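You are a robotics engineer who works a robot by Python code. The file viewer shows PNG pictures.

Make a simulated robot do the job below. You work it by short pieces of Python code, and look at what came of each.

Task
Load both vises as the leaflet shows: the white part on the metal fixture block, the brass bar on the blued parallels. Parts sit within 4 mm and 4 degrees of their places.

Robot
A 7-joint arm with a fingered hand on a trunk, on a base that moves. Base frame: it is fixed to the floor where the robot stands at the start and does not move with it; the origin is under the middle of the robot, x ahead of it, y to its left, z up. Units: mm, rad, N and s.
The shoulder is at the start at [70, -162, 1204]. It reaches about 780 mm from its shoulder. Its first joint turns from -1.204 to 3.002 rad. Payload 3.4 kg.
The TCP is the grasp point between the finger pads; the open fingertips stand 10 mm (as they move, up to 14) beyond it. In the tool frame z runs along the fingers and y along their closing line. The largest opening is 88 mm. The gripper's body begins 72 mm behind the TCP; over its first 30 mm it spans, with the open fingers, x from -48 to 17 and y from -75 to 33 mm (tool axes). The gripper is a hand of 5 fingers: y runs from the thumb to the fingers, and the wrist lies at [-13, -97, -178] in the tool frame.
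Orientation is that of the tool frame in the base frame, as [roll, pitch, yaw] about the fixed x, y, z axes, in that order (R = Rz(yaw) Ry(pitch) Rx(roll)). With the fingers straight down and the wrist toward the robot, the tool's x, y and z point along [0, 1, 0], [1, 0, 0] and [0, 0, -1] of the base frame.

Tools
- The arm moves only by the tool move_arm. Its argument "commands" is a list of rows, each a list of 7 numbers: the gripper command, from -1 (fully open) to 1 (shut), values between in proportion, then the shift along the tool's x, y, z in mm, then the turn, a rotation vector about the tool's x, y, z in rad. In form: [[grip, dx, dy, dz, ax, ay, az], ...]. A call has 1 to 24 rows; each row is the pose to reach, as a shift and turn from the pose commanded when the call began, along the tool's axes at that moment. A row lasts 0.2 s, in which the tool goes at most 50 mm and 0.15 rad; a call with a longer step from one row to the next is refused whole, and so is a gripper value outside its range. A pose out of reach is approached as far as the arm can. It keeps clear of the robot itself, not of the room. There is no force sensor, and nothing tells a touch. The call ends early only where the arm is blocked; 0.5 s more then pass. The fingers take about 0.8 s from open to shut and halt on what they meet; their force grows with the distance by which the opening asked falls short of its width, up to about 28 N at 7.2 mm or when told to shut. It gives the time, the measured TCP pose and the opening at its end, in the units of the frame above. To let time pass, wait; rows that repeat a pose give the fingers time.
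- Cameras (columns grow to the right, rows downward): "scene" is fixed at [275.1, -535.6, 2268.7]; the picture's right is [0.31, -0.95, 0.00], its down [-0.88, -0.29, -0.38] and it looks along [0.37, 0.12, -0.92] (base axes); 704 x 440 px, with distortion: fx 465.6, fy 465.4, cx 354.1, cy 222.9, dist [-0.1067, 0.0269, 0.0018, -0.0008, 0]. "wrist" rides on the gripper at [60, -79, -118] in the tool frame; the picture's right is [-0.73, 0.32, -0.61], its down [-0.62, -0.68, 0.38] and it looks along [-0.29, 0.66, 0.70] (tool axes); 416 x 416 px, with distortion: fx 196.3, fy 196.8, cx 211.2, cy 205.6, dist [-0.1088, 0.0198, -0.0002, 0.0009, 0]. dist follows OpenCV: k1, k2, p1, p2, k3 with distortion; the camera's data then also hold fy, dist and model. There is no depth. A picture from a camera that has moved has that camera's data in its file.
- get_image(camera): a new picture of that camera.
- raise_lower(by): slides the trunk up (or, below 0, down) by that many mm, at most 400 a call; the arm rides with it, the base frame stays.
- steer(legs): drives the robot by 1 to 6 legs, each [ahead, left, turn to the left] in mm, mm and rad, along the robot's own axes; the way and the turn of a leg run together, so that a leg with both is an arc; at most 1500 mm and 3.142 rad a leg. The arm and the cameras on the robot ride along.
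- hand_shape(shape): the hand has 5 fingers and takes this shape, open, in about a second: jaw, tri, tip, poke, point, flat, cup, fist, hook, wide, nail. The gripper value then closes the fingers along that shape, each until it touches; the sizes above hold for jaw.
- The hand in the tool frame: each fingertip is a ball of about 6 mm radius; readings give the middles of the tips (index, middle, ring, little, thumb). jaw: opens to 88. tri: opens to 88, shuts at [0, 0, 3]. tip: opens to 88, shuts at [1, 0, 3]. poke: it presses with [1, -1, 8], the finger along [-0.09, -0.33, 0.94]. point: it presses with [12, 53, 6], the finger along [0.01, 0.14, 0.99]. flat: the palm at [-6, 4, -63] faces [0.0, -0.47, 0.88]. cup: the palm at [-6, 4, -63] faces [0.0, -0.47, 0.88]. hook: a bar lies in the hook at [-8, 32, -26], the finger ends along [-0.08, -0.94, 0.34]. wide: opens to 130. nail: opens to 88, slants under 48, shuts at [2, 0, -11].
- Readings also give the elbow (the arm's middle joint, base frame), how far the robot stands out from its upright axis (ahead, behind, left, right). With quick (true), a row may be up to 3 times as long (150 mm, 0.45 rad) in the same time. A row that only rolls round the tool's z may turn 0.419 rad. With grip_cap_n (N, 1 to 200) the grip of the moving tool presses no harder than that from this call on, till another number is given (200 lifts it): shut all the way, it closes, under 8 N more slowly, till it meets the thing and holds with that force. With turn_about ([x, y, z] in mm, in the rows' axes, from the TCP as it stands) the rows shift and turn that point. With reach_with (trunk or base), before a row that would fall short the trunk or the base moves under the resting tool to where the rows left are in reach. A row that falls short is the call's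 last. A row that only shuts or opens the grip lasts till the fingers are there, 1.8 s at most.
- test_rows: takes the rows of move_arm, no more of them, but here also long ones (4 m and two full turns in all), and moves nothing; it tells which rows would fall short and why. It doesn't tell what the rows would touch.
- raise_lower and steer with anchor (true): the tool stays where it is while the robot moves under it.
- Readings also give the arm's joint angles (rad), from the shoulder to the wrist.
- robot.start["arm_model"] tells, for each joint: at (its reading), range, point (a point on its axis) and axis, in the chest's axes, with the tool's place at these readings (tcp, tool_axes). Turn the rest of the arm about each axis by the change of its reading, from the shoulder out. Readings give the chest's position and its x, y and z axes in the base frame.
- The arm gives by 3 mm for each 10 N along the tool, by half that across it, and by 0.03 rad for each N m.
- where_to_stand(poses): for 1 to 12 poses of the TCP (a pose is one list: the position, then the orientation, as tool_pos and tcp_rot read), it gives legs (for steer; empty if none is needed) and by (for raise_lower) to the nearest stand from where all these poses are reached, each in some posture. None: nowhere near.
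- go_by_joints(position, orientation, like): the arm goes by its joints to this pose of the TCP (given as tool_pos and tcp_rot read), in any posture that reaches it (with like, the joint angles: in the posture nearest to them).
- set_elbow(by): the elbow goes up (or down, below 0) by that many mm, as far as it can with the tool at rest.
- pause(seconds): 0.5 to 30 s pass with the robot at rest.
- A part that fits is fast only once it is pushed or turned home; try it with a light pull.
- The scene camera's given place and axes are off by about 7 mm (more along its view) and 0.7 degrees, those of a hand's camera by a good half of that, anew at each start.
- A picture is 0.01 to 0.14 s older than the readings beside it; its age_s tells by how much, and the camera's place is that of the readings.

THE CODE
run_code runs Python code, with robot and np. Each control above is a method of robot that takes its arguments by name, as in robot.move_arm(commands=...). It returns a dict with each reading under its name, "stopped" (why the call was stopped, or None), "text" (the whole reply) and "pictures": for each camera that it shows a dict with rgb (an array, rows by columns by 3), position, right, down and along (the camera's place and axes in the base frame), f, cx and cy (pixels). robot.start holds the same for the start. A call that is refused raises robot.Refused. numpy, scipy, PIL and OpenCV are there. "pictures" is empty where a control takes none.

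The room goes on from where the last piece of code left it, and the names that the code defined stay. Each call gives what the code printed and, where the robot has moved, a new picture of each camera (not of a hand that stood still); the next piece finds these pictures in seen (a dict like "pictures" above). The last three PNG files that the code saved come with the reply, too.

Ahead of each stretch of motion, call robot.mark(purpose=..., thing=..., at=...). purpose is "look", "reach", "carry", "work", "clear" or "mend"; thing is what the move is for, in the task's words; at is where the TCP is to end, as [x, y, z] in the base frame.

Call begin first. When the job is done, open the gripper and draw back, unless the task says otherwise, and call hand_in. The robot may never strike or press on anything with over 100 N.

Request:
begin()

```text
The code runs in /workdir/runs/start0.
clock: 0.0
tool_pos: [223.1, 157.1, 1187.1]
tcp_rot: [3.14, -0.001, 1.573]
finger_gap: 87.5
shape: jaw
fingertips: [[5.4, 49.6, 1.5], [-9.1, 50.3, 2.7], [-22.8, 50.5, -0.1], [-35.6, 47.3, -16.0], [0.5, -50.5, 1.3]]
joint angles: [2.641, -0.171, -1.468, 2.032, -1.182, 1.41, -0.949]
elbow: [209.9, -80.5, 1468.3]
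trunk travel left (down, up): [-691.0, 249.0]
robot x, y, heading: [-3.1, 0.8, 0.001]
stands out: [287.0, 261.0, 261.0, 261.0]
chest position: [-0.4, -1.3, 1204.9]
chest axes: [[1.0, 0.0, 0.0], [0.0, 1.0, 0.0003], [0.0, -0.0003, 1.0]]
at 0 s; pictures: scene, wrist
```

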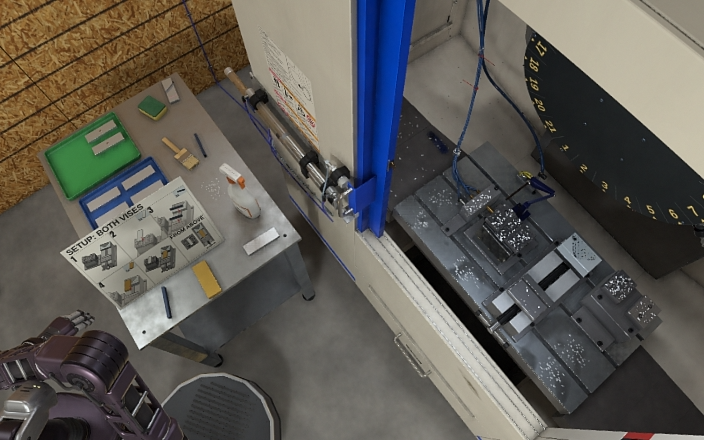

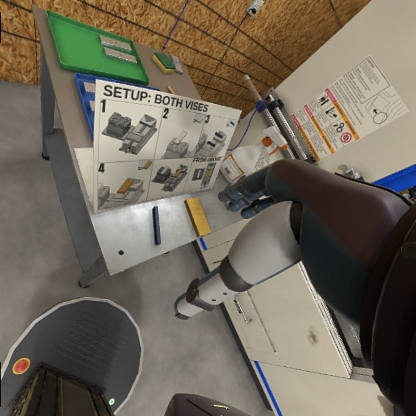

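```python
import numpy as np, cv2
from PIL import Image
print(robot.start.keys())
for k,v in robot.start.items():
    if k not in('pictures','text'): print(k,v)
P=robot.start['pictures']
for c in P:
    print(c,{k:v for k,v in P[c].items() if k!='rgb'})
def crop(p,x0,y0,x1,y1,s,name):
    im=p['rgb'] if isinstance(p,dict) else p
    im=np.asarray(im)[y0:y1,x0:x1]
    im=cv2.resize(im,None,fx=s,fy=s,interpolation=cv2.INTER_CUBIC)
    Image.fromarray(im).save(name)
crop(P['scene'],50,160,260,340,5,'a.png')
crop(P['wrist'],80,70,260,230,6,'b.png')
crop(P['scene'],390,130,680,420,4,'c.png')
```

```text
dict_keys(['stopped', 'text', 'clock', 'tool_pos', 'tcp_rot', 'finger_gap', 'shape', 'fingertips', 'joint angles', 'elbow', 'trunk travel left (down, up)', 'robot x, y, heading', 'stands out', 'chest position', 'chest axes', 'pictures', 'arm_model'])
stopped None
clock 0.0
tool_pos [223.1, 157.1, 1187.1]
tcp_rot [3.14, -0.001, 1.573]
finger_gap 87.5
shape jaw
fingertips [[5.4, 49.6, 1.5], [-9.1, 50.3, 2.7], [-22.8, 50.5, -0.1], [-35.6, 47.3, -16.0], [0.5, -50.5, 1.3]]
joint angles [2.641, -0.171, -1.468, 2.032, -1.182, 1.41, -0.949]
elbow [209.9, -80.5, 1468.3]
trunk travel left (down, up) [-691.0, 249.0]
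robot x, y, heading [-3.1, 0.8, 0.001]
stands out [287.0, 261.0, 261.0, 261.0]
chest position [-0.4, -1.3, 1204.9]
chest axes [[1.0, 0.0, 0.0], [0.0, 1.0, 0.0003], [0.0, -0.0003, 1.0]]
arm_model {'at': [2.64086, -0.17087, -1.46817, 2.03156, -1.18246, 1.40988, -0.94946], 'range': [[-1.15192, 2.96706], [-0.40143, 2.56563], [-2.56563, 2.56563], [0.03491, 2.51327], [-2.86234, 2.86234], [-1.41372, 1.41372], [-3.00197, 3.00197]], 'point': [[70.0, -94.8, 0.0], [70.0, -161.3, 0.0], [113.8, -145.6, 80.2], [211.2, -80.8, 264.3], [190.8, 3.0, 245.6], [126.2, 145.4, 161.5], [159.3, 145.5, 117.6]], 'axis': [[0.0, -1.0, 0.0003], [0.8773, -0.0001, -0.48], [0.473, 0.1702, 0.8644], [-0.8643, -0.1009, 0.4928], [-0.3635, 0.8024, -0.4733], [-0.649, -0.5826, -0.4892], [0.6014, 0.0008, -0.7989]], 'slides': [False, False, False, False, False, False, False], 'tcp': [223.0, 158.2, -16.3], 'tool_axes': [[-0.001, 1.0, 0.0003], [1.0, 0.001, -0.0005], [-0.0005, 0.0003, -1.0]]}
scene {'position': array([ 275.1, -535.6, 2268.7]), 'right': array([ 0.3133, -0.9496,  0.    ]), 'down': array([-0.8766, -0.2892, -0.3846]), 'along': array([ 0.3652,  0.1205, -0.9231]), 'f': 465.6, 'cx': 354.1, 'cy': 222.9, 'fy': 465.4, 'dist': array([-0.1067,  0.0269,  0.0018, -0.0008,  0.    ]), 'model': 'radial', 'age_s': 0.023}
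wrist {'position': array([ 144. ,  216.6, 1306.8]), 'right': array([ 0.3239, -0.7255,  0.6074]), 'down': array([-0.6802, -0.6248, -0.3836]), 'along': array([ 0.6577, -0.2889, -0.6957]), 'f': 196.3, 'cx': 211.2, 'cy': 205.6, 'fy': 196.8, 'dist': array([-0.1088,  0.0198, -0.0002,  0.0009,  0.    ]), 'model': 'radial', 'age_s': 0.025}
at 0 s; pictures: a.png, b.png, c.png
```

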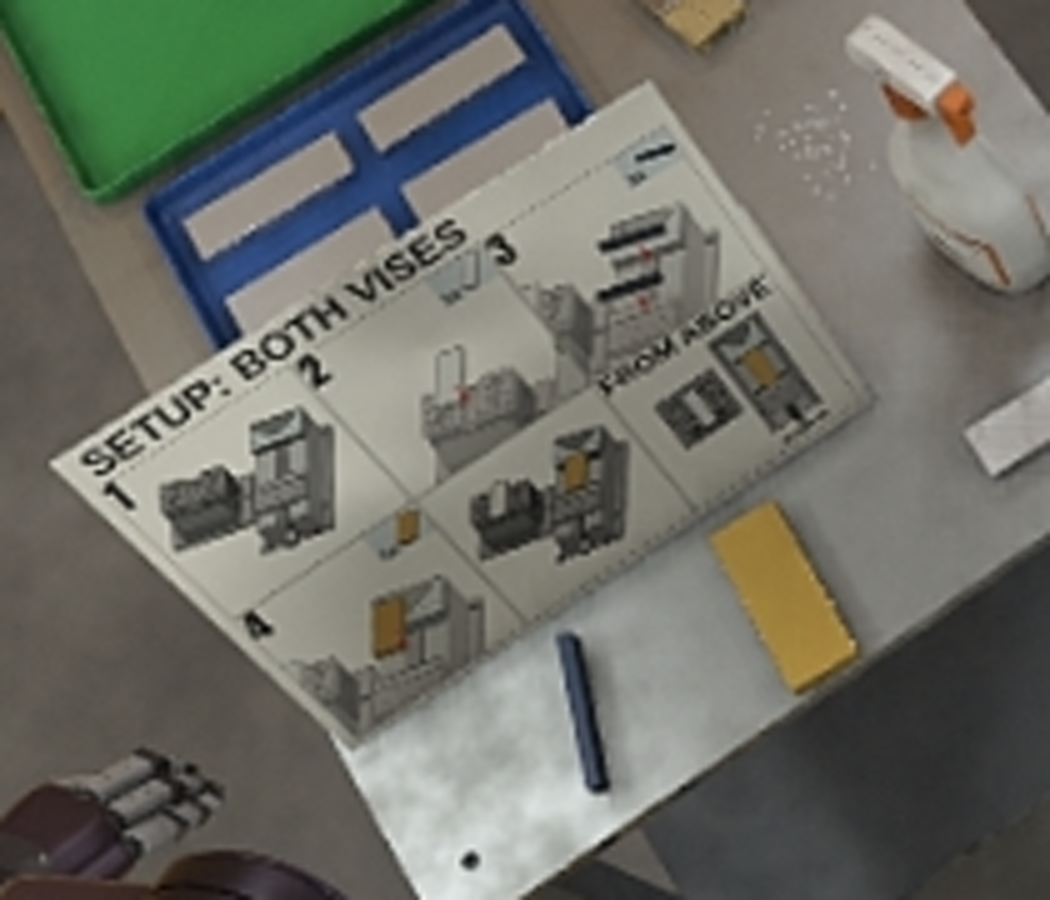

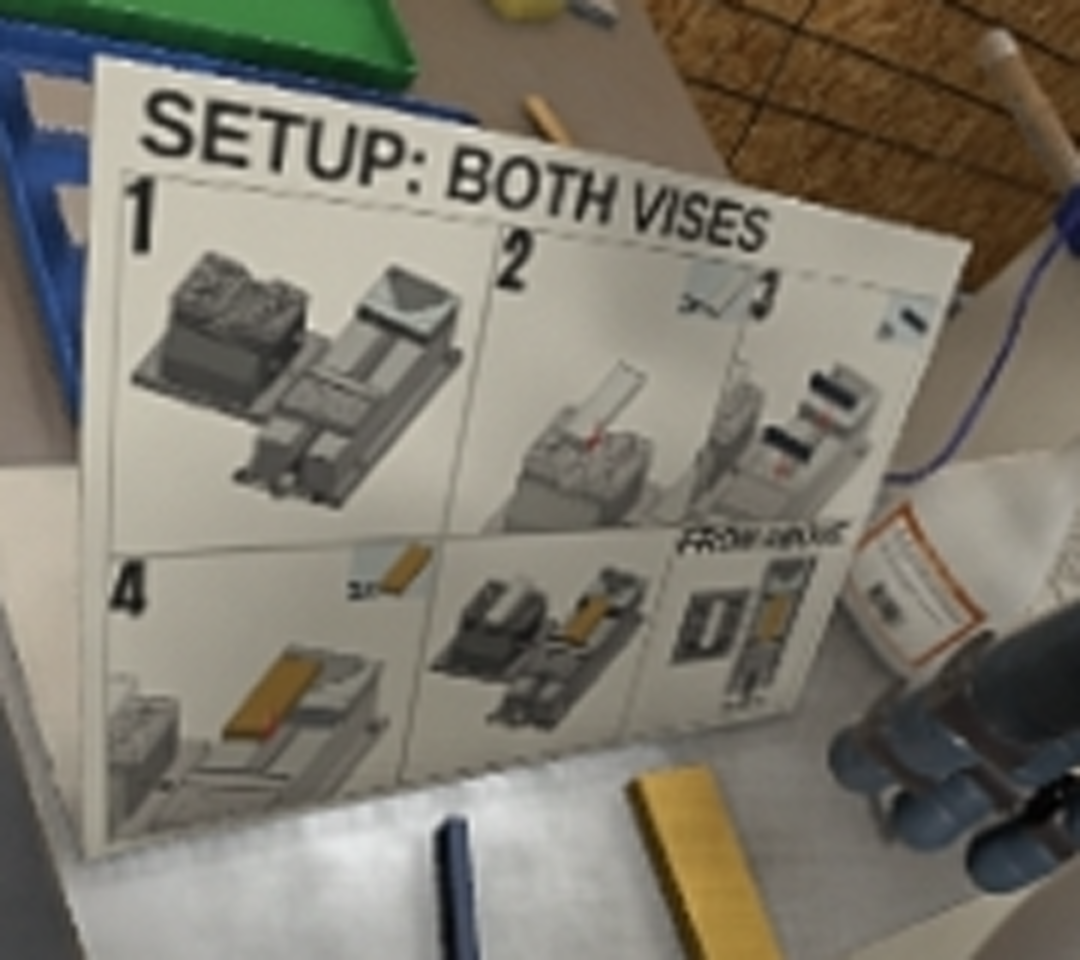

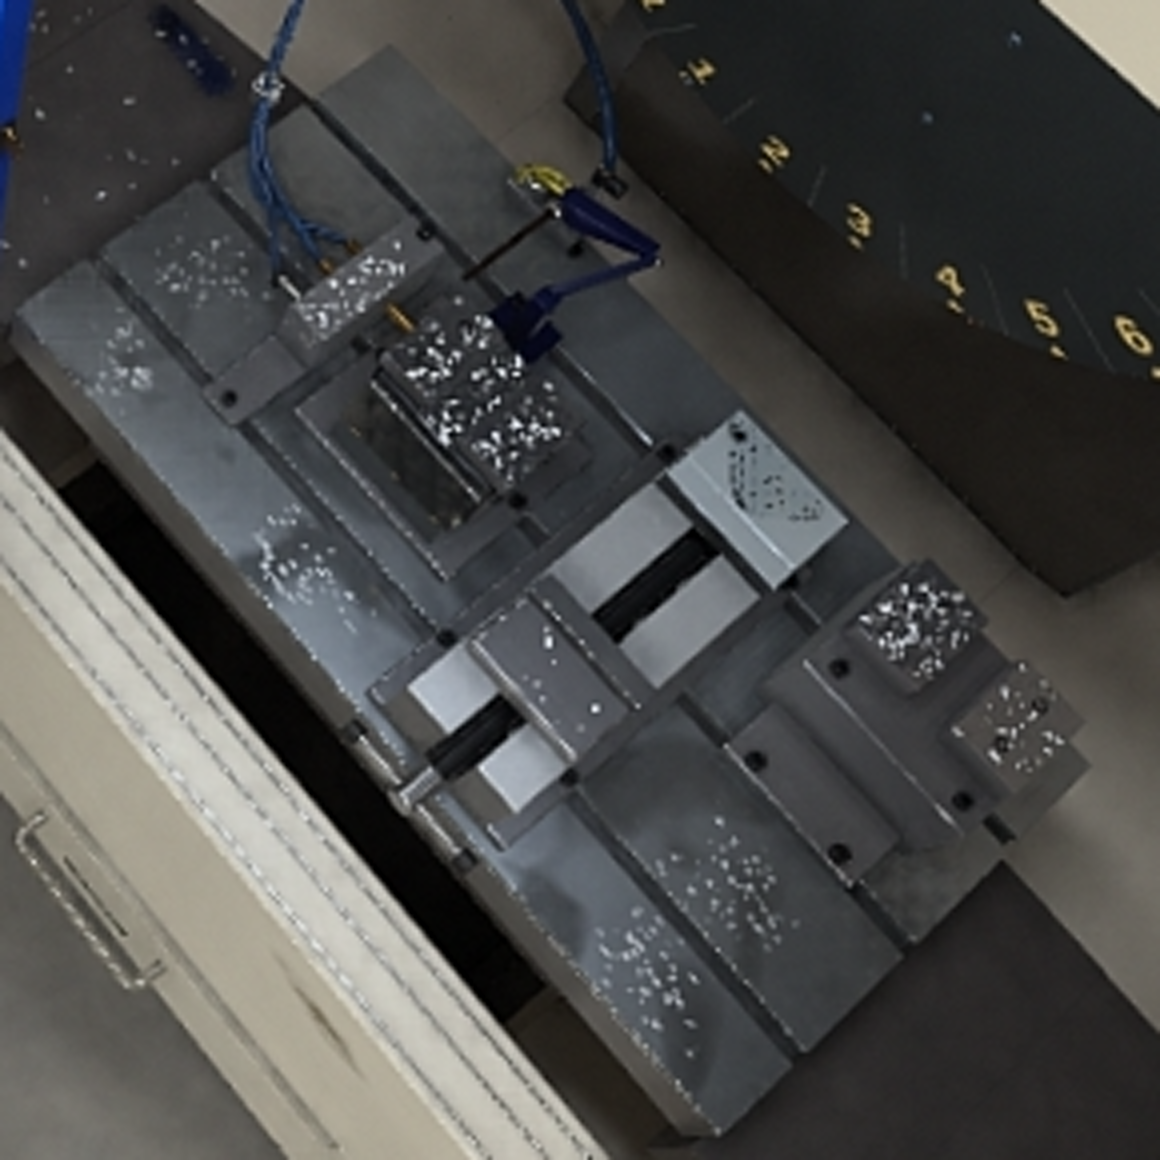

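```python
crop(P['scene'],0,0,704,440,2.5,'a.png')
crop(P['scene'],30,60,320,360,4.5,'b.png')
crop(P['wrist'],0,0,416,416,3,'c.png')
```

```text
at 0 s; pictures: a.png, b.png, c.png
```

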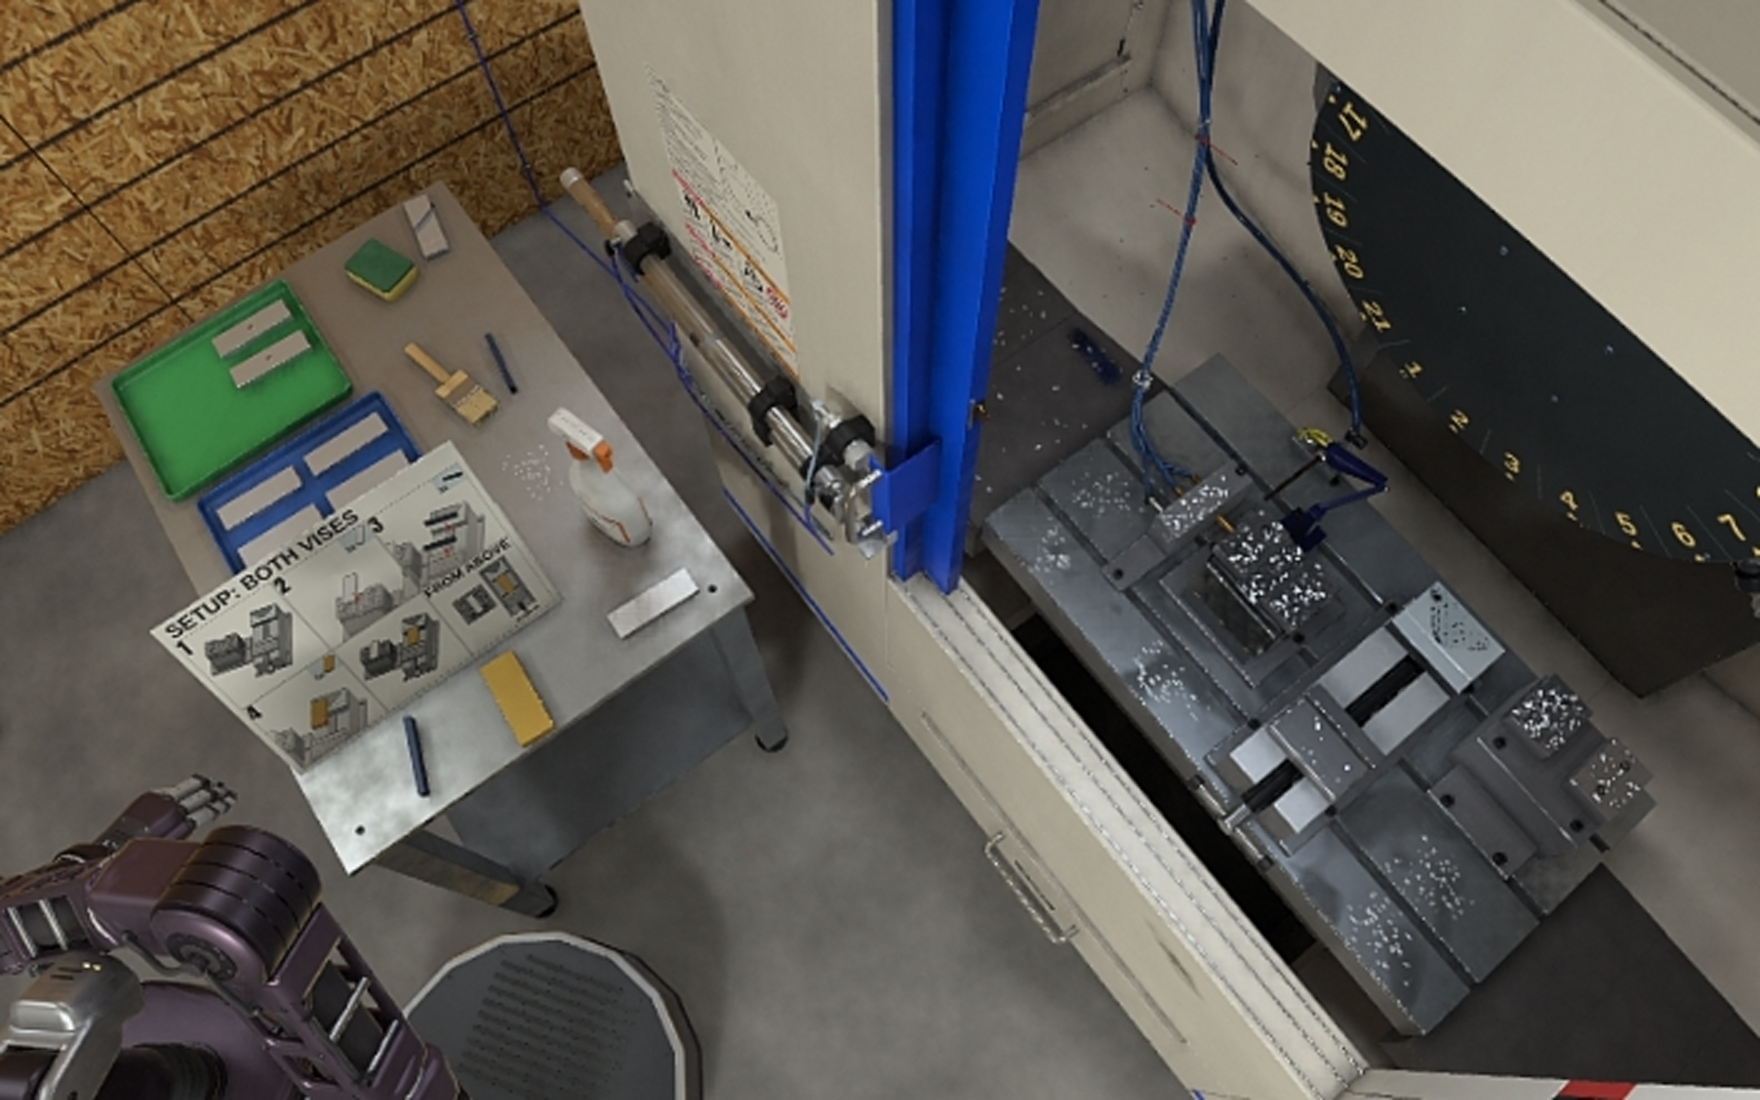

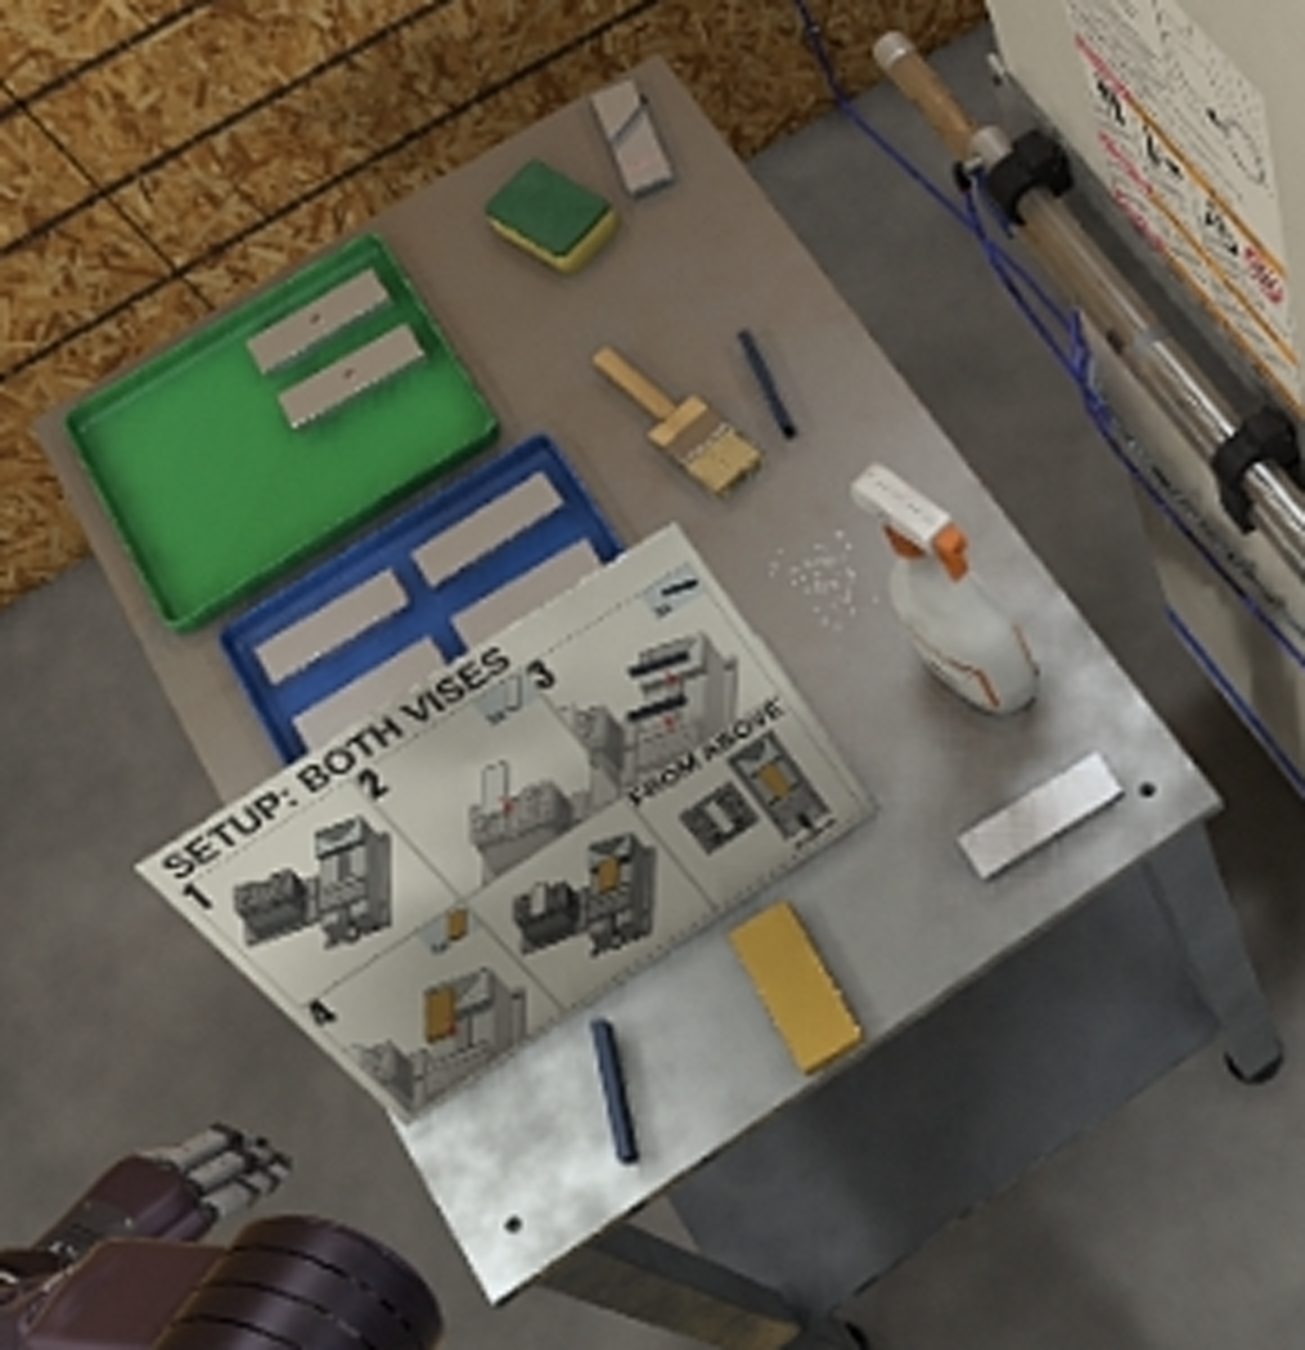

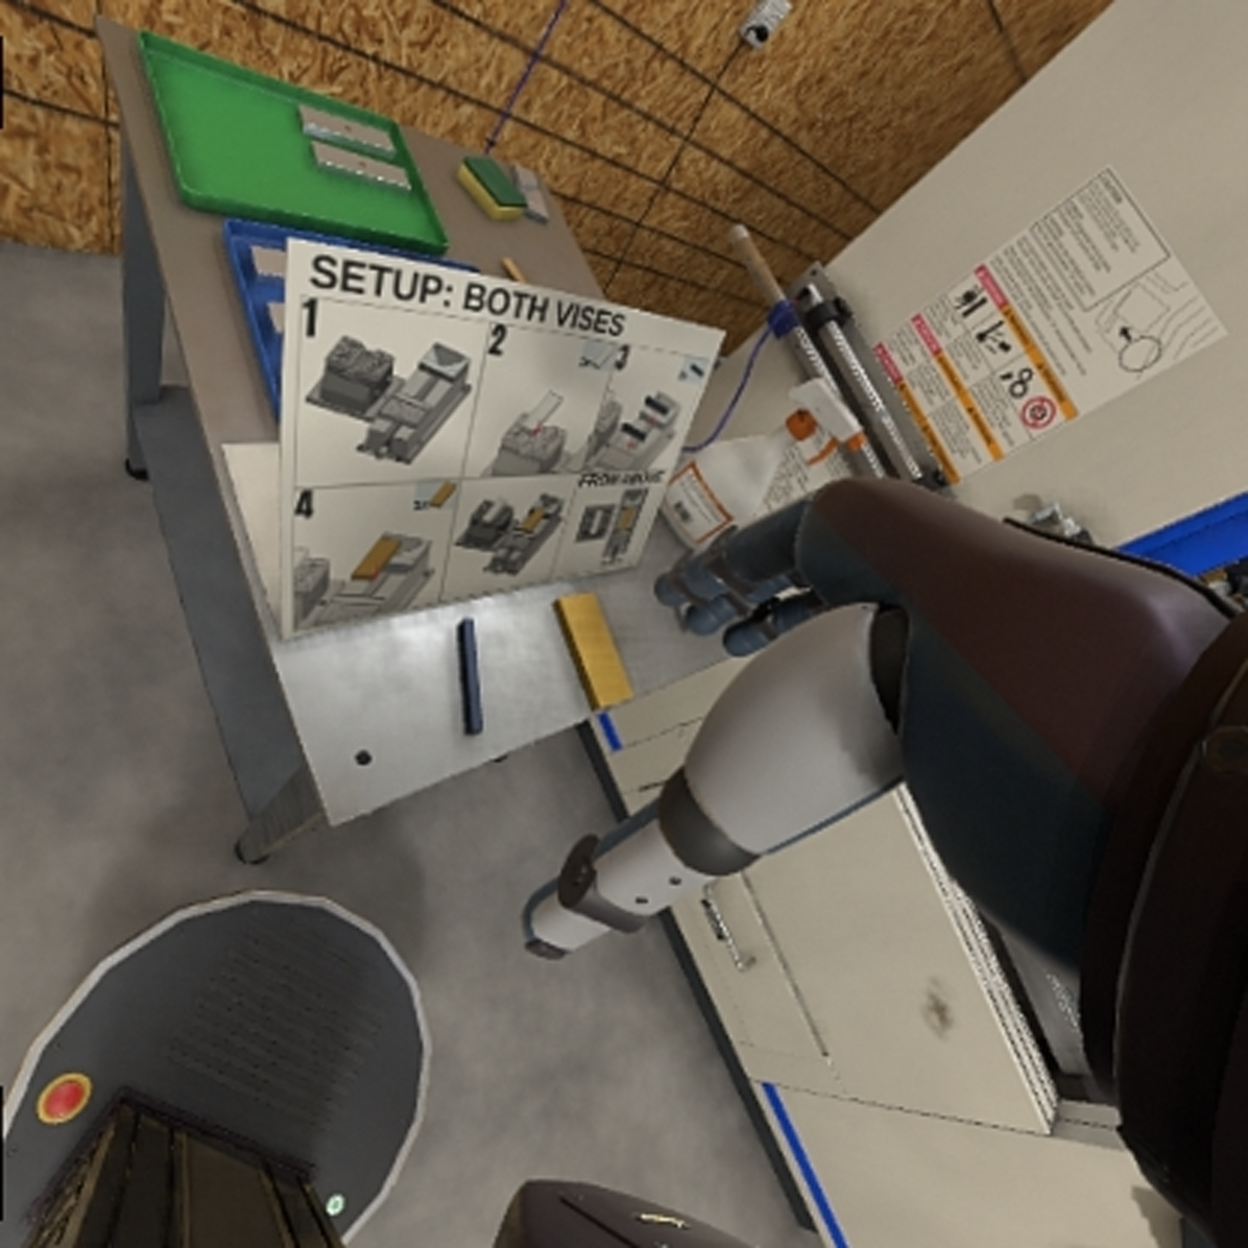

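```python
from scipy.spatial.transform import Rotation as Rot
from scipy.optimize import least_squares
np.set_printoptions(precision=1,suppress=True,linewidth=150)
def Kof(p): return np.array([[p['f'],0,p['cx']],[0,p.get('fy',p['f']),p['cy']],[0,0,1.]])
def Rof(p):
    R=np.array([p['right'],p['down'],p['along']],float).T
    u,s,vt=np.linalg.svd(R); return u@vt
def ray(p,u,v):
    n=cv2.undistortPointsIter(np.array([[[u,v]]],float),Kof(p),np.array(p['dist'],float),None,None,(3,100,1e-10))[0,0]
    d=Rof(p)@np.array([n[0],n[1],1.]); return np.array(p['position'],float),d/np.linalg.norm(d)
def onz(p,u,v,z):
    o,d=ray(p,u,v); return o+d*(z-o[2])/d[2]
def proj(p,X):
    X=np.atleast_2d(np.array(X,float))
    c=(X-p['position'])@Rof(p)
    x=c[:,0]/c[:,2];y=c[:,1]/c[:,2];r2=x*x+y*y
    k1,k2,p1,p2,k3=p['dist']
    f=1+k1*r2+k2*r2*r2+k3*r2**3
    xd=x*f+2*p1*x*y+p2*(r2+2*x*x); yd=y*f+p1*(r2+2*y*y)+2*p2*x*y
    return np.stack([p['f']*xd+p['cx'],p.get('fy',p['f'])*yd+p['cy']],1)
def tri(obs):
    A=np.zeros((3,3));b=np.zeros(3);rs=[]
    for p,u,v in obs:
        o,d=ray(p,u,v);M=np.eye(3)-np.outer(d,d);A+=M;b+=M@o;rs.append((o,M))
    X=np.linalg.solve(A,b)
    return X,[round(float(np.linalg.norm(M@(X-o))),1) for o,M in rs]
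S0=P['scene'];W0=P['wrist']
def un(x,y,x0,y0,s): return (x0+(x+0.5)/s-0.5,y0+(y+0.5)/s-0.5)
sb=lambda x,y:un(x,y,30,60,4.5)
wc=lambda x,y:un(x,y,0,0,3)
pairs={'hole':((513,1224),(363,758)),'corner':((495,1303),(331,824)),'leafTL':((137,865),(288,238)),'leafTR':((675,523),(726,332)),'leafBL':((412,1122),(283,638)),'leafBR':((875,803),(637,567)),
'par_near':((628,1158),(473,730)),'par_far':((601,1024),(466,622)),'brassFR':((783,901),(595,593)),'brassFL':((730,934),(559,598)),'brassNR':((860,1035),(633,697)),'farcorner':((35,425),(98,18)),'greenNL':((175,630),(185,205)),'greenFL':((66,420),(138,32))}
for k,(a,b) in pairs.items():
    print(k,*tri([(S0,*sb(*a)),(W0,*wc(*b))]))
```

```text
hole [293.5 170.7 815.4] [4.3, 4.3]
corner [240.4 161.1 807.4] [4.5, 4.5]
leafTL [ 405.5  386.7 1073.3] [4.7, 4.7]
leafTR [ 731.6  160.7 1075.1] [4.4, 4.4]
leafBL [333.9 276.4 817. ] [5.3, 5.3]
leafBR [656.8  45.5 833.8] [1.1, 1.1]
par_near [362.7 108.4 827. ] [4.9, 4.9]
par_far [442.3 168.4 833.4] [4.9, 4.9]
brassFR [566.2  76.9 844. ] [4.5, 4.5]
brassFL [532.7 106.3 837.9] [5.1, 5.1]
brassNR [494.1 -16.8 838.3] [3.5, 3.5]
farcorner [737.5 869.4 835.4] [1.7, 1.7]
greenNL [610.6 639.  838.6] [0.4, 0.4]
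greenFL [744.2 829.9 852.5] [2.5, 2.5]
at 0 s; pictures: none, as the robot has not moved
```

```python
for k,a in {'benchNL':(495,1303),'benchNR':(1222,803),'benchFR':(660,58),'benchFL':(35,425),'w1':(958,840),'w2':(1097,753),'w3':(1124,792),'w4':(985,880),'p2a':(745,332),'p2b':(791,434),'p1a':(601,1024),'p1b':(628,1158),'b1':(730,934),'b2':(783,901),'b3':(860,1035),'b4':(806,1068),'bottle':(990,680)}.items():
    print(k,onz(S0,*sb(*a),825))
sc=lambda x,y:un(x,y,390,130,4)
for z in (800,900,1000):
    print(z,[onz(S0,*sc(*a),z) for a in [(480,390),(650,590),(15,320),(715,1135),(390,45)]])
def ortho(p,z,x0,x1,y0,y1,res,ang=0,org=(0,0)):
    # picture: up = +x', left = +y'
    xs=np.arange(x1,x0,-res);ys=np.arange(y1,y0,-res)
    Xg,Yg=np.meshgrid(xs,ys,indexing='ij')
    c,s=np.cos(ang),np.sin(ang)
    X=np.stack([org[0]+c*Xg-s*Yg,org[1]+s*Xg+c*Yg,np.full_like(Xg,z,dtype=float)],-1).reshape(-1,3)
    uv=proj(p,X).reshape(Xg.shape+(2,)).astype(np.float32)
    cc=((X-p['position'])@Rof(p)).reshape(Xg.shape+(3,))
    bad=(cc[...,2]<=0)|(np.hypot(cc[...,0],cc[...,1])>2.0*cc[...,2])
    uv[bad]=-10
    return cv2.remap(np.asarray(p['rgb']),uv[...,0],uv[...,1],cv2.INTER_CUBIC)
def grid(im,x0,x1,y0,y1,res,step,col=(255,255,0),alpha=0.35):
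    o=im.copy()
    for x in np.arange(np.ceil(x0/step)*step,x1,step):
        r=int(round((x1-x)/res));cv2.line(o,(0,r),(im.shape[1],r),col,1)
    for y in np.arange(np.ceil(y0/step)*step,y1,step):
        c=int(round((y1-y)/res));cv2.line(o,(c,0),(c,im.shape[0]),col,1)
    im=cv2.addWeighted(o,alpha,im,1-alpha,0)
    for x in np.arange(np.ceil(x0/step)*step,x1,step):
        r=int(round((x1-x)/res));cv2.putText(im,'%d'%x,(2,r-2),0,0.45,col,1)
    for y in np.arange(np.ceil(y0/step)*step,y1,step):
        c=int(round((y1-y)/res));cv2.putText(im,'%d'%y,(c+2,12),0,0.45,col,1)
    return im
im=grid(ortho(S0,825,-200,1500,-1500,1000,1.6),-200,1500,-1500,1000,1.6,100)
Image.fromarray(im).save('a.png')
```

```text
benchNL [236.7 150.8 825. ]
benchNR [ 739.6 -197.4  825. ]
benchFR [1244.4  534.1  825. ]
benchFL [741.1 877.3 825. ]
w1 [651.2 -22.7 825. ]
w2 [747.5 -94.5 825. ]
w3 [ 724.9 -125.3  825. ]
w4 [628.9 -54.  825. ]
p2a [1004.3  327.1  825. ]
p2b [927.2 246.8 825. ]
p1a [439.6 168.5 825. ]
p1b [358.7 106.2 825. ]
b1 [531.3 107.8 825. ]
b2 [566.8  81.3 825. ]
b3 [493.2 -14.3 825. ]
b4 [458.8  12.6 825. ]
bottle [777.5   5.7 825. ]
800 [array([1009.6, -858. ,  800. ]), array([  877.6, -1030.5,   800. ]), array([ 946.1, -457.4,  800. ]), array([  468.2, -1153.7,   800. ]), array([1328.4, -712.3,  800. ])]
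900 [array([ 959.5, -836. ,  900. ]), array([ 836.6, -996.8,  900. ]), array([ 900.4, -462.7,  900. ]), array([  455. , -1111.6,   900. ]), array([1256.7, -700.3,  900. ])]
1000 [array([ 909.5, -814.1, 1000. ]), array([ 795.5, -963.1, 1000. ]), array([ 854.7, -468. , 1000. ]), array([  441.9, -1069.5,  1000. ]), array([1185. , -688.3, 1000. ])]
at 0 s; pictures: a.png
```

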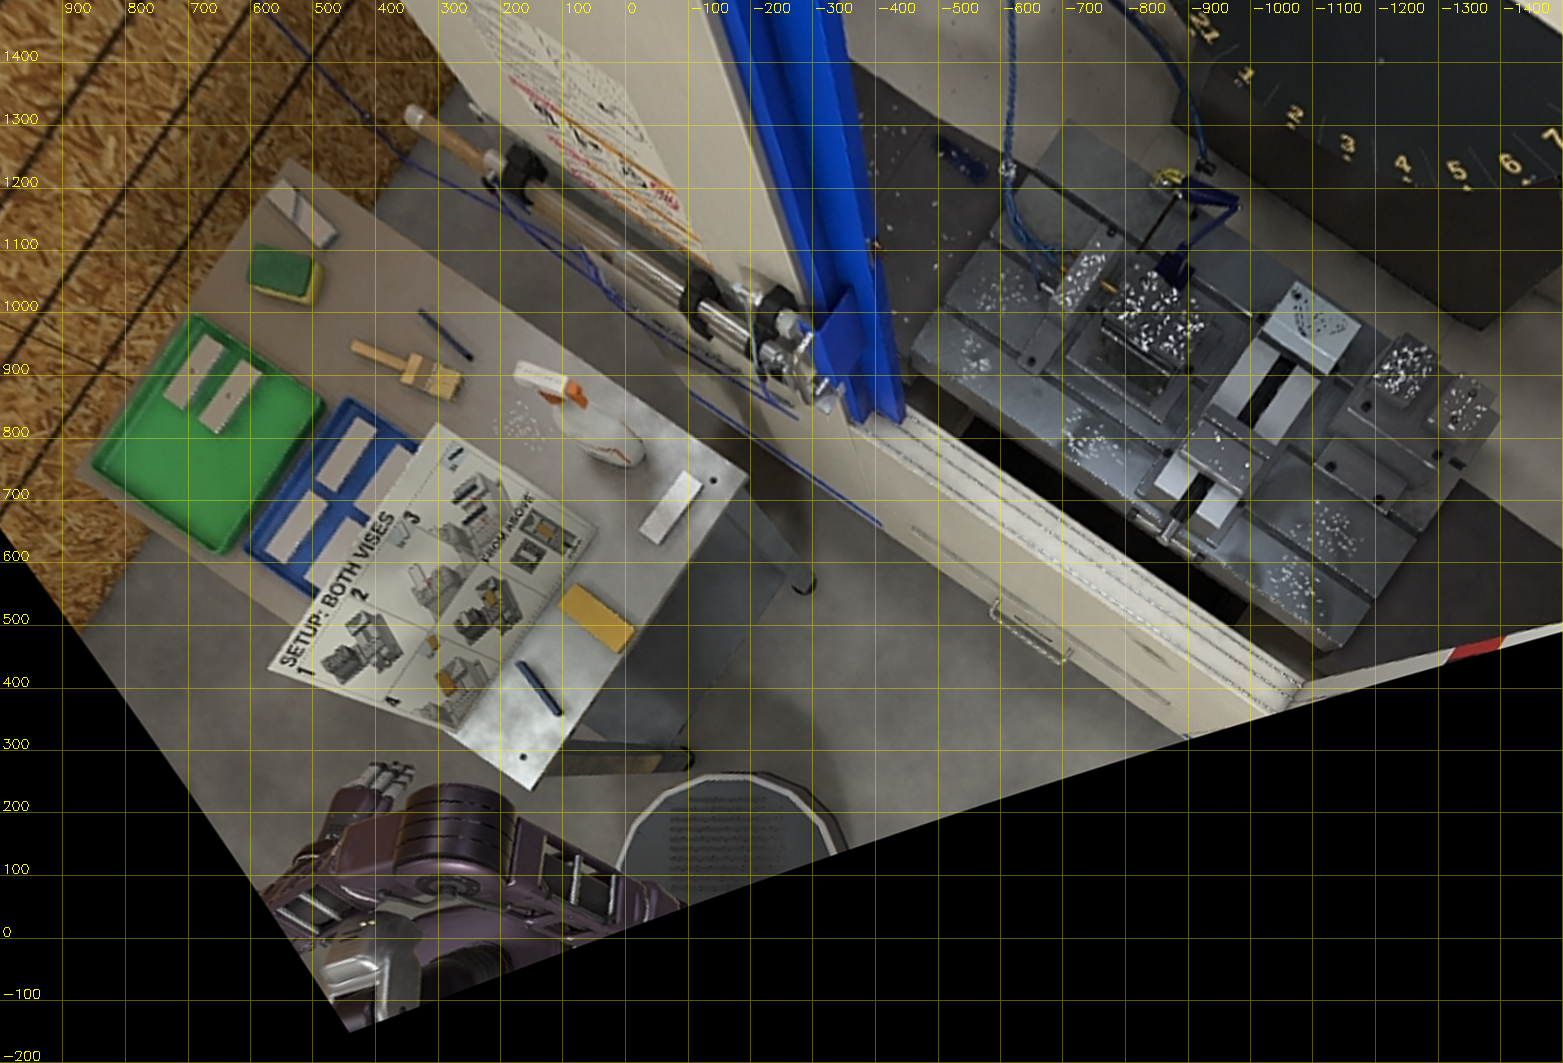

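```python
TH=np.radians(-34.7)
U=np.array([np.cos(TH),np.sin(TH),0]);V=np.array([-np.sin(TH),np.cos(TH),0]);Z=np.array([0,0,1.])
RM=np.array([U,V,Z]).T
def room(X): return np.asarray(X,float)@RM
def base(r): return np.asarray(r,float)@RM.T
sa=lambda x,y:un(x,y,0,0,2.5)
pairs={'stripeL':((887,698),(617,747)),'stripeR':((1197,1092),(768,1085)),'handleR':((1058,941),(742,968)),'smudge':((1178,965),(937,1008)),'rodend':((568,173),(738,230)),'trigger':((603,455),(853,440)),'bottlenoz':((556,415),(795,388)),'labelBR':((797,370),(958,483)),'lineend':((1185,1043),(830,1065))}
for k,(a,b) in pairs.items():
    X,e=tri([(S0,*sa(*a)),(W0,*wc(*b))]);print(k,room(X),e)
for a in [(590,725),(680,925),(810,1228)]:
    print('floor line',room(onz(W0,*wc(*a),0)))
print('casters',room(onz(S0,*sa(545,910),0)),room(onz(S0,*sa(772,745),0)),room(onz(W0,*wc(250,860),0)),room(onz(W0,*wc(133,472),0)))
print('wall',room(onz(S0,*sa(0,535),0)),room(onz(S0,*sa(620,165),0)))
print('cam',room(S0['position']))
AM=robot.start['arm_model']
q0=np.array(AM['at']);QR=np.array(AM['range']);JP=np.array(AM['point']);JA=np.array(AM['axis']);JA=JA/np.linalg.norm(JA,axis=1)[:,None]
T0=np.array(AM['tcp']);R0=np.array(AM['tool_axes']).T
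def rv(a,t):
    K=np.array([[0,-a[2],a[1]],[a[2],0,-a[0]],[-a[1],a[0],0]]);return np.eye(3)+np.sin(t)*K+(1-np.cos(t))*K@K
def fk(q):
    R=np.eye(3);t=np.zeros(3);pts=[]
    for i in range(7):
        pts.append(R@JP[i]+t)
        Ri=rv(JA[i],q[i]-q0[i]);ti=JP[i]-Ri@JP[i]
        t=R@ti+t;R=R@Ri
    return R@T0+t,R@R0,np.array(pts)
print(fk(np.zeros(7)))
```

```text
stripeL [887.9 187.6 189.4] [4.6, 4.6]
stripeR [ 885.3 -673.4  190.4] [2.0, 2.0]
handleR [ 837.6 -335.6  332.7] [1.4, 1.4]
smudge [ 884.4 -442.8  703.7] [3.4, 3.4]
rodend [ 839.   851.7 1028.6] [2.6, 2.6]
trigger [ 645.6  417.9 1083.6] [6.9, 6.9]
bottlenoz [ 630.5  506.2 1062.5] [2.4, 2.4]
labelBR [ 882.6  351.9 1106.8] [2.2, 2.2]
lineend [ 874.1 -570.9  420.7] [6.9, 6.9]
floor line [987.2 266.4   0. ]
floor line [ 990.  -320.6    0. ]
floor line [  960.1 -1208.1     0. ]
casters [145.3 282.5   0. ] [677.7 286.1   0. ] [137.  289.9   0. ] [ 137.2 1122.5    0. ]
wall [-460.5 1723.5    0. ] [1212.5 1727.7    0. ]
cam [ 531.1 -283.7 2268.7]
(array([  40.4, -149.1, -770.3]), array([[ 0. ,  0.8, -0.6],
       [ 1. , -0. , -0. ],
       [-0. , -0.6, -0.8]]), array([[  70. ,  -94.8,    0. ],
       [  70. , -161.3,    0. ],
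       [  70.1, -161.4,  -92.7],
       [  98.6, -161.5, -308.9],
       [  70.1, -161.5, -392.4],
       [  70.1, -161.7, -570. ],
       [  70.1, -161.6, -625. ]]))
at 0 s; pictures: none, as the robot has not moved
```

```python
def Rz(a): return rv(np.array([0,0,1.]),a)
def Rdown(yaw_room_deg):
    a=TH+np.radians(yaw_room_deg); y=np.array([np.cos(a),np.sin(a),0]); z=np.array([0,0,-1.]); return np.array([np.cross(y,z),y,z]).T
def rpy(R): return Rot.from_matrix(R).as_euler('xyz')
def Rfrom(r): return Rot.from_euler('xyz',r).as_matrix()
SH=np.array([70.,-161.4,0])
WT=(fk(q0)[2][5]-T0)@R0
print('wrist in tool',WT)
def jac(q):
    R=np.eye(3);t=np.zeros(3);ax=[];pt=[]
    for i in range(7):
        pt.append(R@JP[i]+t);ax.append(R@JA[i])
        Ri=rv(JA[i],q[i]-q0[i]);ti=JP[i]-Ri@JP[i];t=R@ti+t;R=R@Ri
    p=R@T0+t
    J=np.array([np.r_[np.cross(a,p-o),200*a] for a,o in zip(ax,pt)]).T
    return p,R@R0,J,np.array(pt)
def ik(p,R,q,it=60):
    q=q.copy();mid=QR.mean(1);half=(QR[:,1]-QR[:,0])/2
    for k in range(it):
        pp,RR,J,pt=jac(q)
        e=np.r_[p-pp,200*Rot.from_matrix(R@RR.T).as_rotvec()]
        Jp=J.T@np.linalg.inv(J@J.T+25*np.eye(6))
        s=(q-mid)/half
        g=-0.15*s**5
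        dq=Jp@e+(np.eye(7)-Jp@J)@g*(k<it-8)
        dq*=min(1,0.3/(np.abs(dq).max()+1e-9))
        q=np.clip(q+dq,QR[:,0],QR[:,1])
    pp,RR,J,pt=jac(q)
    err=np.linalg.norm(np.r_[p-pp,200*Rot.from_matrix(R@RR.T).as_rotvec()])
    return q,err,pt
def trypose(stand,pr,R,q=None,show=True,name=''):
    u,v,h,z=stand
    C=base([u,v,z]);Rc=Rz(TH+np.radians(h))
    q,err,pt=ik((base(pr)-C)@Rc,Rc.T@R,q0 if q is None else q)
    mar=np.minimum(q-QR[:,0],QR[:,1]-q)
    if show: print(name,'err %.1f'%err,'q',np.round(q,2).tolist(),'margin %.2f'%mar.min(),'reach %.0f'%np.linalg.norm(pt[5]-SH),'elbow',room(C+Rc@pt[3]),'wrist(chest)',pt[5])
    return q
for st in [(540,-120,45,1205),(540,-120,60,1205),(540,-150,70,1205),(540,-200,60,1205),(540,-120,60,1280)]:
    print(st)
    q=trypose(st,[500,335,900],Rdown(90),name='look')
    q=trypose(st,[608,331,828],Rdown(88),q,name='white')
    q=trypose(st,[800,0,1100],Rdown(80),q,name='mid')
    q=trypose(st,[1210,-150,1000],Rdown(90),q,name='fix')
```

```text
wrist in tool [ -12.6  -96.9 -177.8]
(540, -120, 45, 1205)
look err 82.5 q [1.24, -0.4, -1.81, 1.39, -2.47, 1.25, -1.81] margin 0.00 reach 476 elbow [ 781.6  100.2 1109.7] wrist(chest) [ 282.9  239.2 -143.7]
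white err 0.0 q [1.22, -0.29, -1.96, 1.41, -2.54, 1.01, -1.78] margin 0.11 reach 471 elbow [ 813.4   84.7 1096.7] wrist(chest) [ 304.7  195.5 -199.3]
mid err 134.6 q [2.11, 1.26, -1.59, 2.51, -1.62, 1.21, -2.04] margin 0.00 reach 235 elbow [ 979.6 -311.7 1267.7] wrist(chest) [ 269.5 -206.9  115. ]
fix err 319.2 q [1.23, 1.13, -0.91, 0.56, -1.24, 1.41, -3.0] margin 0.00 reach 564 elbow [1000.1 -269.  1170.4] wrist(chest) [ 415.7 -605.7  -29.6]
(540, -120, 60, 1205)
look err 0.0 q [1.52, -0.34, -1.98, 1.56, -2.32, 1.15, -1.46] margin 0.06 reach 447 elbow [ 744.2  167.8 1179.8] wrist(chest) [ 296.4  202.8 -127.3]
white err 0.0 q [1.33, -0.03, -2.02, 1.63, -2.58, 1.07, -1.53] margin 0.28 reach 435 elbow [ 832.1  134.  1119. ] wrist(chest) [ 344.9  110.  -199.3]
mid err 164.0 q [1.8, 1.78, -1.08, 2.51, -1.37, 1.32, -2.24] margin 0.00 reach 235 elbow [ 959.4 -330.8 1208.7] wrist(chest) [ 196.7 -311.6  128.5]
fix err 331.5 q [1.75, 1.54, -1.92, 0.67, -0.78, 1.39, -3.0] margin 0.00 reach 557 elbow [1000.6 -260.5 1202.1] wrist(chest) [ 253.  -687.3  -25.3]
(540, -150, 70, 1205)
look err 0.0 q [1.56, -0.19, -2.02, 1.56, -2.29, 1.12, -1.42] margin 0.21 reach 447 elbow [ 739.7  169.6 1190.5] wrist(chest) [ 355.3  158.5 -127.3]
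white err 0.0 q [1.35, 0.13, -2.01, 1.63, -2.57, 1.06, -1.5] margin 0.29 reach 434 elbow [ 830.4  137.5 1125.1] wrist(chest) [ 387.    58.7 -199.3]
mid err 175.1 q [1.49, 2.06, -0.81, 2.51, -1.36, 1.19, -2.3] margin 0.00 reach 235 elbow [ 937.3 -354.3 1235. ] wrist(chest) [ 158.1 -332.6  134.3]
fix err 401.5 q [2.76, 1.7, -2.49, 0.21, -0.89, 1.41, -3.0] margin 0.00 reach 573 elbow [1009.5 -233.6 1174.1] wrist(chest) [  94.2 -730.9  -56.5]
(540, -200, 60, 1205)
look err 16.9 q [1.39, -0.4, -1.86, 1.1, -2.27, 1.04, -1.85] margin 0.00 reach 516 elbow [ 722.3   84.7 1147. ] wrist(chest) [ 375.6  234.4 -129.1]
white err 0.0 q [1.29, -0.17, -1.94, 1.19, -2.41, 0.89, -1.83] margin 0.23 reach 505 elbow [ 789.8   65.8 1110.6] wrist(chest) [ 414.2  150.  -199.3]
mid err 106.1 q [2.2, 1.23, -1.75, 2.51, -1.73, 1.3, -1.85] margin 0.00 reach 235 elbow [1012.7 -266.5 1277.7] wrist(chest) [ 276.5 -200.9  104.4]
fix err 280.6 q [1.56, 1.5, -1.66, 0.92, -0.9, 1.23, -3.0] margin 0.00 reach 537 elbow [1004.6 -330.6 1201.9] wrist(chest) [ 319.6 -636.1  -22.9]
(540, -120, 60, 1280)
look err 0.0 q [1.26, -0.33, -2.02, 1.4, -2.53, 1.13, -1.53] margin 0.07 reach 474 elbow [ 738.7  152.9 1180.6] wrist(chest) [ 296.4  202.8 -202.3]
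white err 0.0 q [1.11, -0.05, -2.02, 1.4, -2.74, 0.97, -1.59] margin 0.12 reach 474 elbow [ 813.9  114.  1132. ] wrist(chest) [ 344.9  110.  -274.3]
mid err 295.9 q [1.38, 2.45, -1.44, 2.51, -1.89, 0.85, -2.59] margin 0.00 reach 235 elbow [ 796.2 -435.9 1325.7] wrist(chest) [ 115.6 -390.8   19.4]
fix err 416.8 q [1.12, 1.33, -2.17, 0.3, 0.18, 1.33, -3.0] margin 0.00 reach 572 elbow [1009.5 -218.3 1223.3] wrist(chest) [ 228.3 -696.5 -126.2]
at 0 s; pictures: none, as the robot has not moved
```

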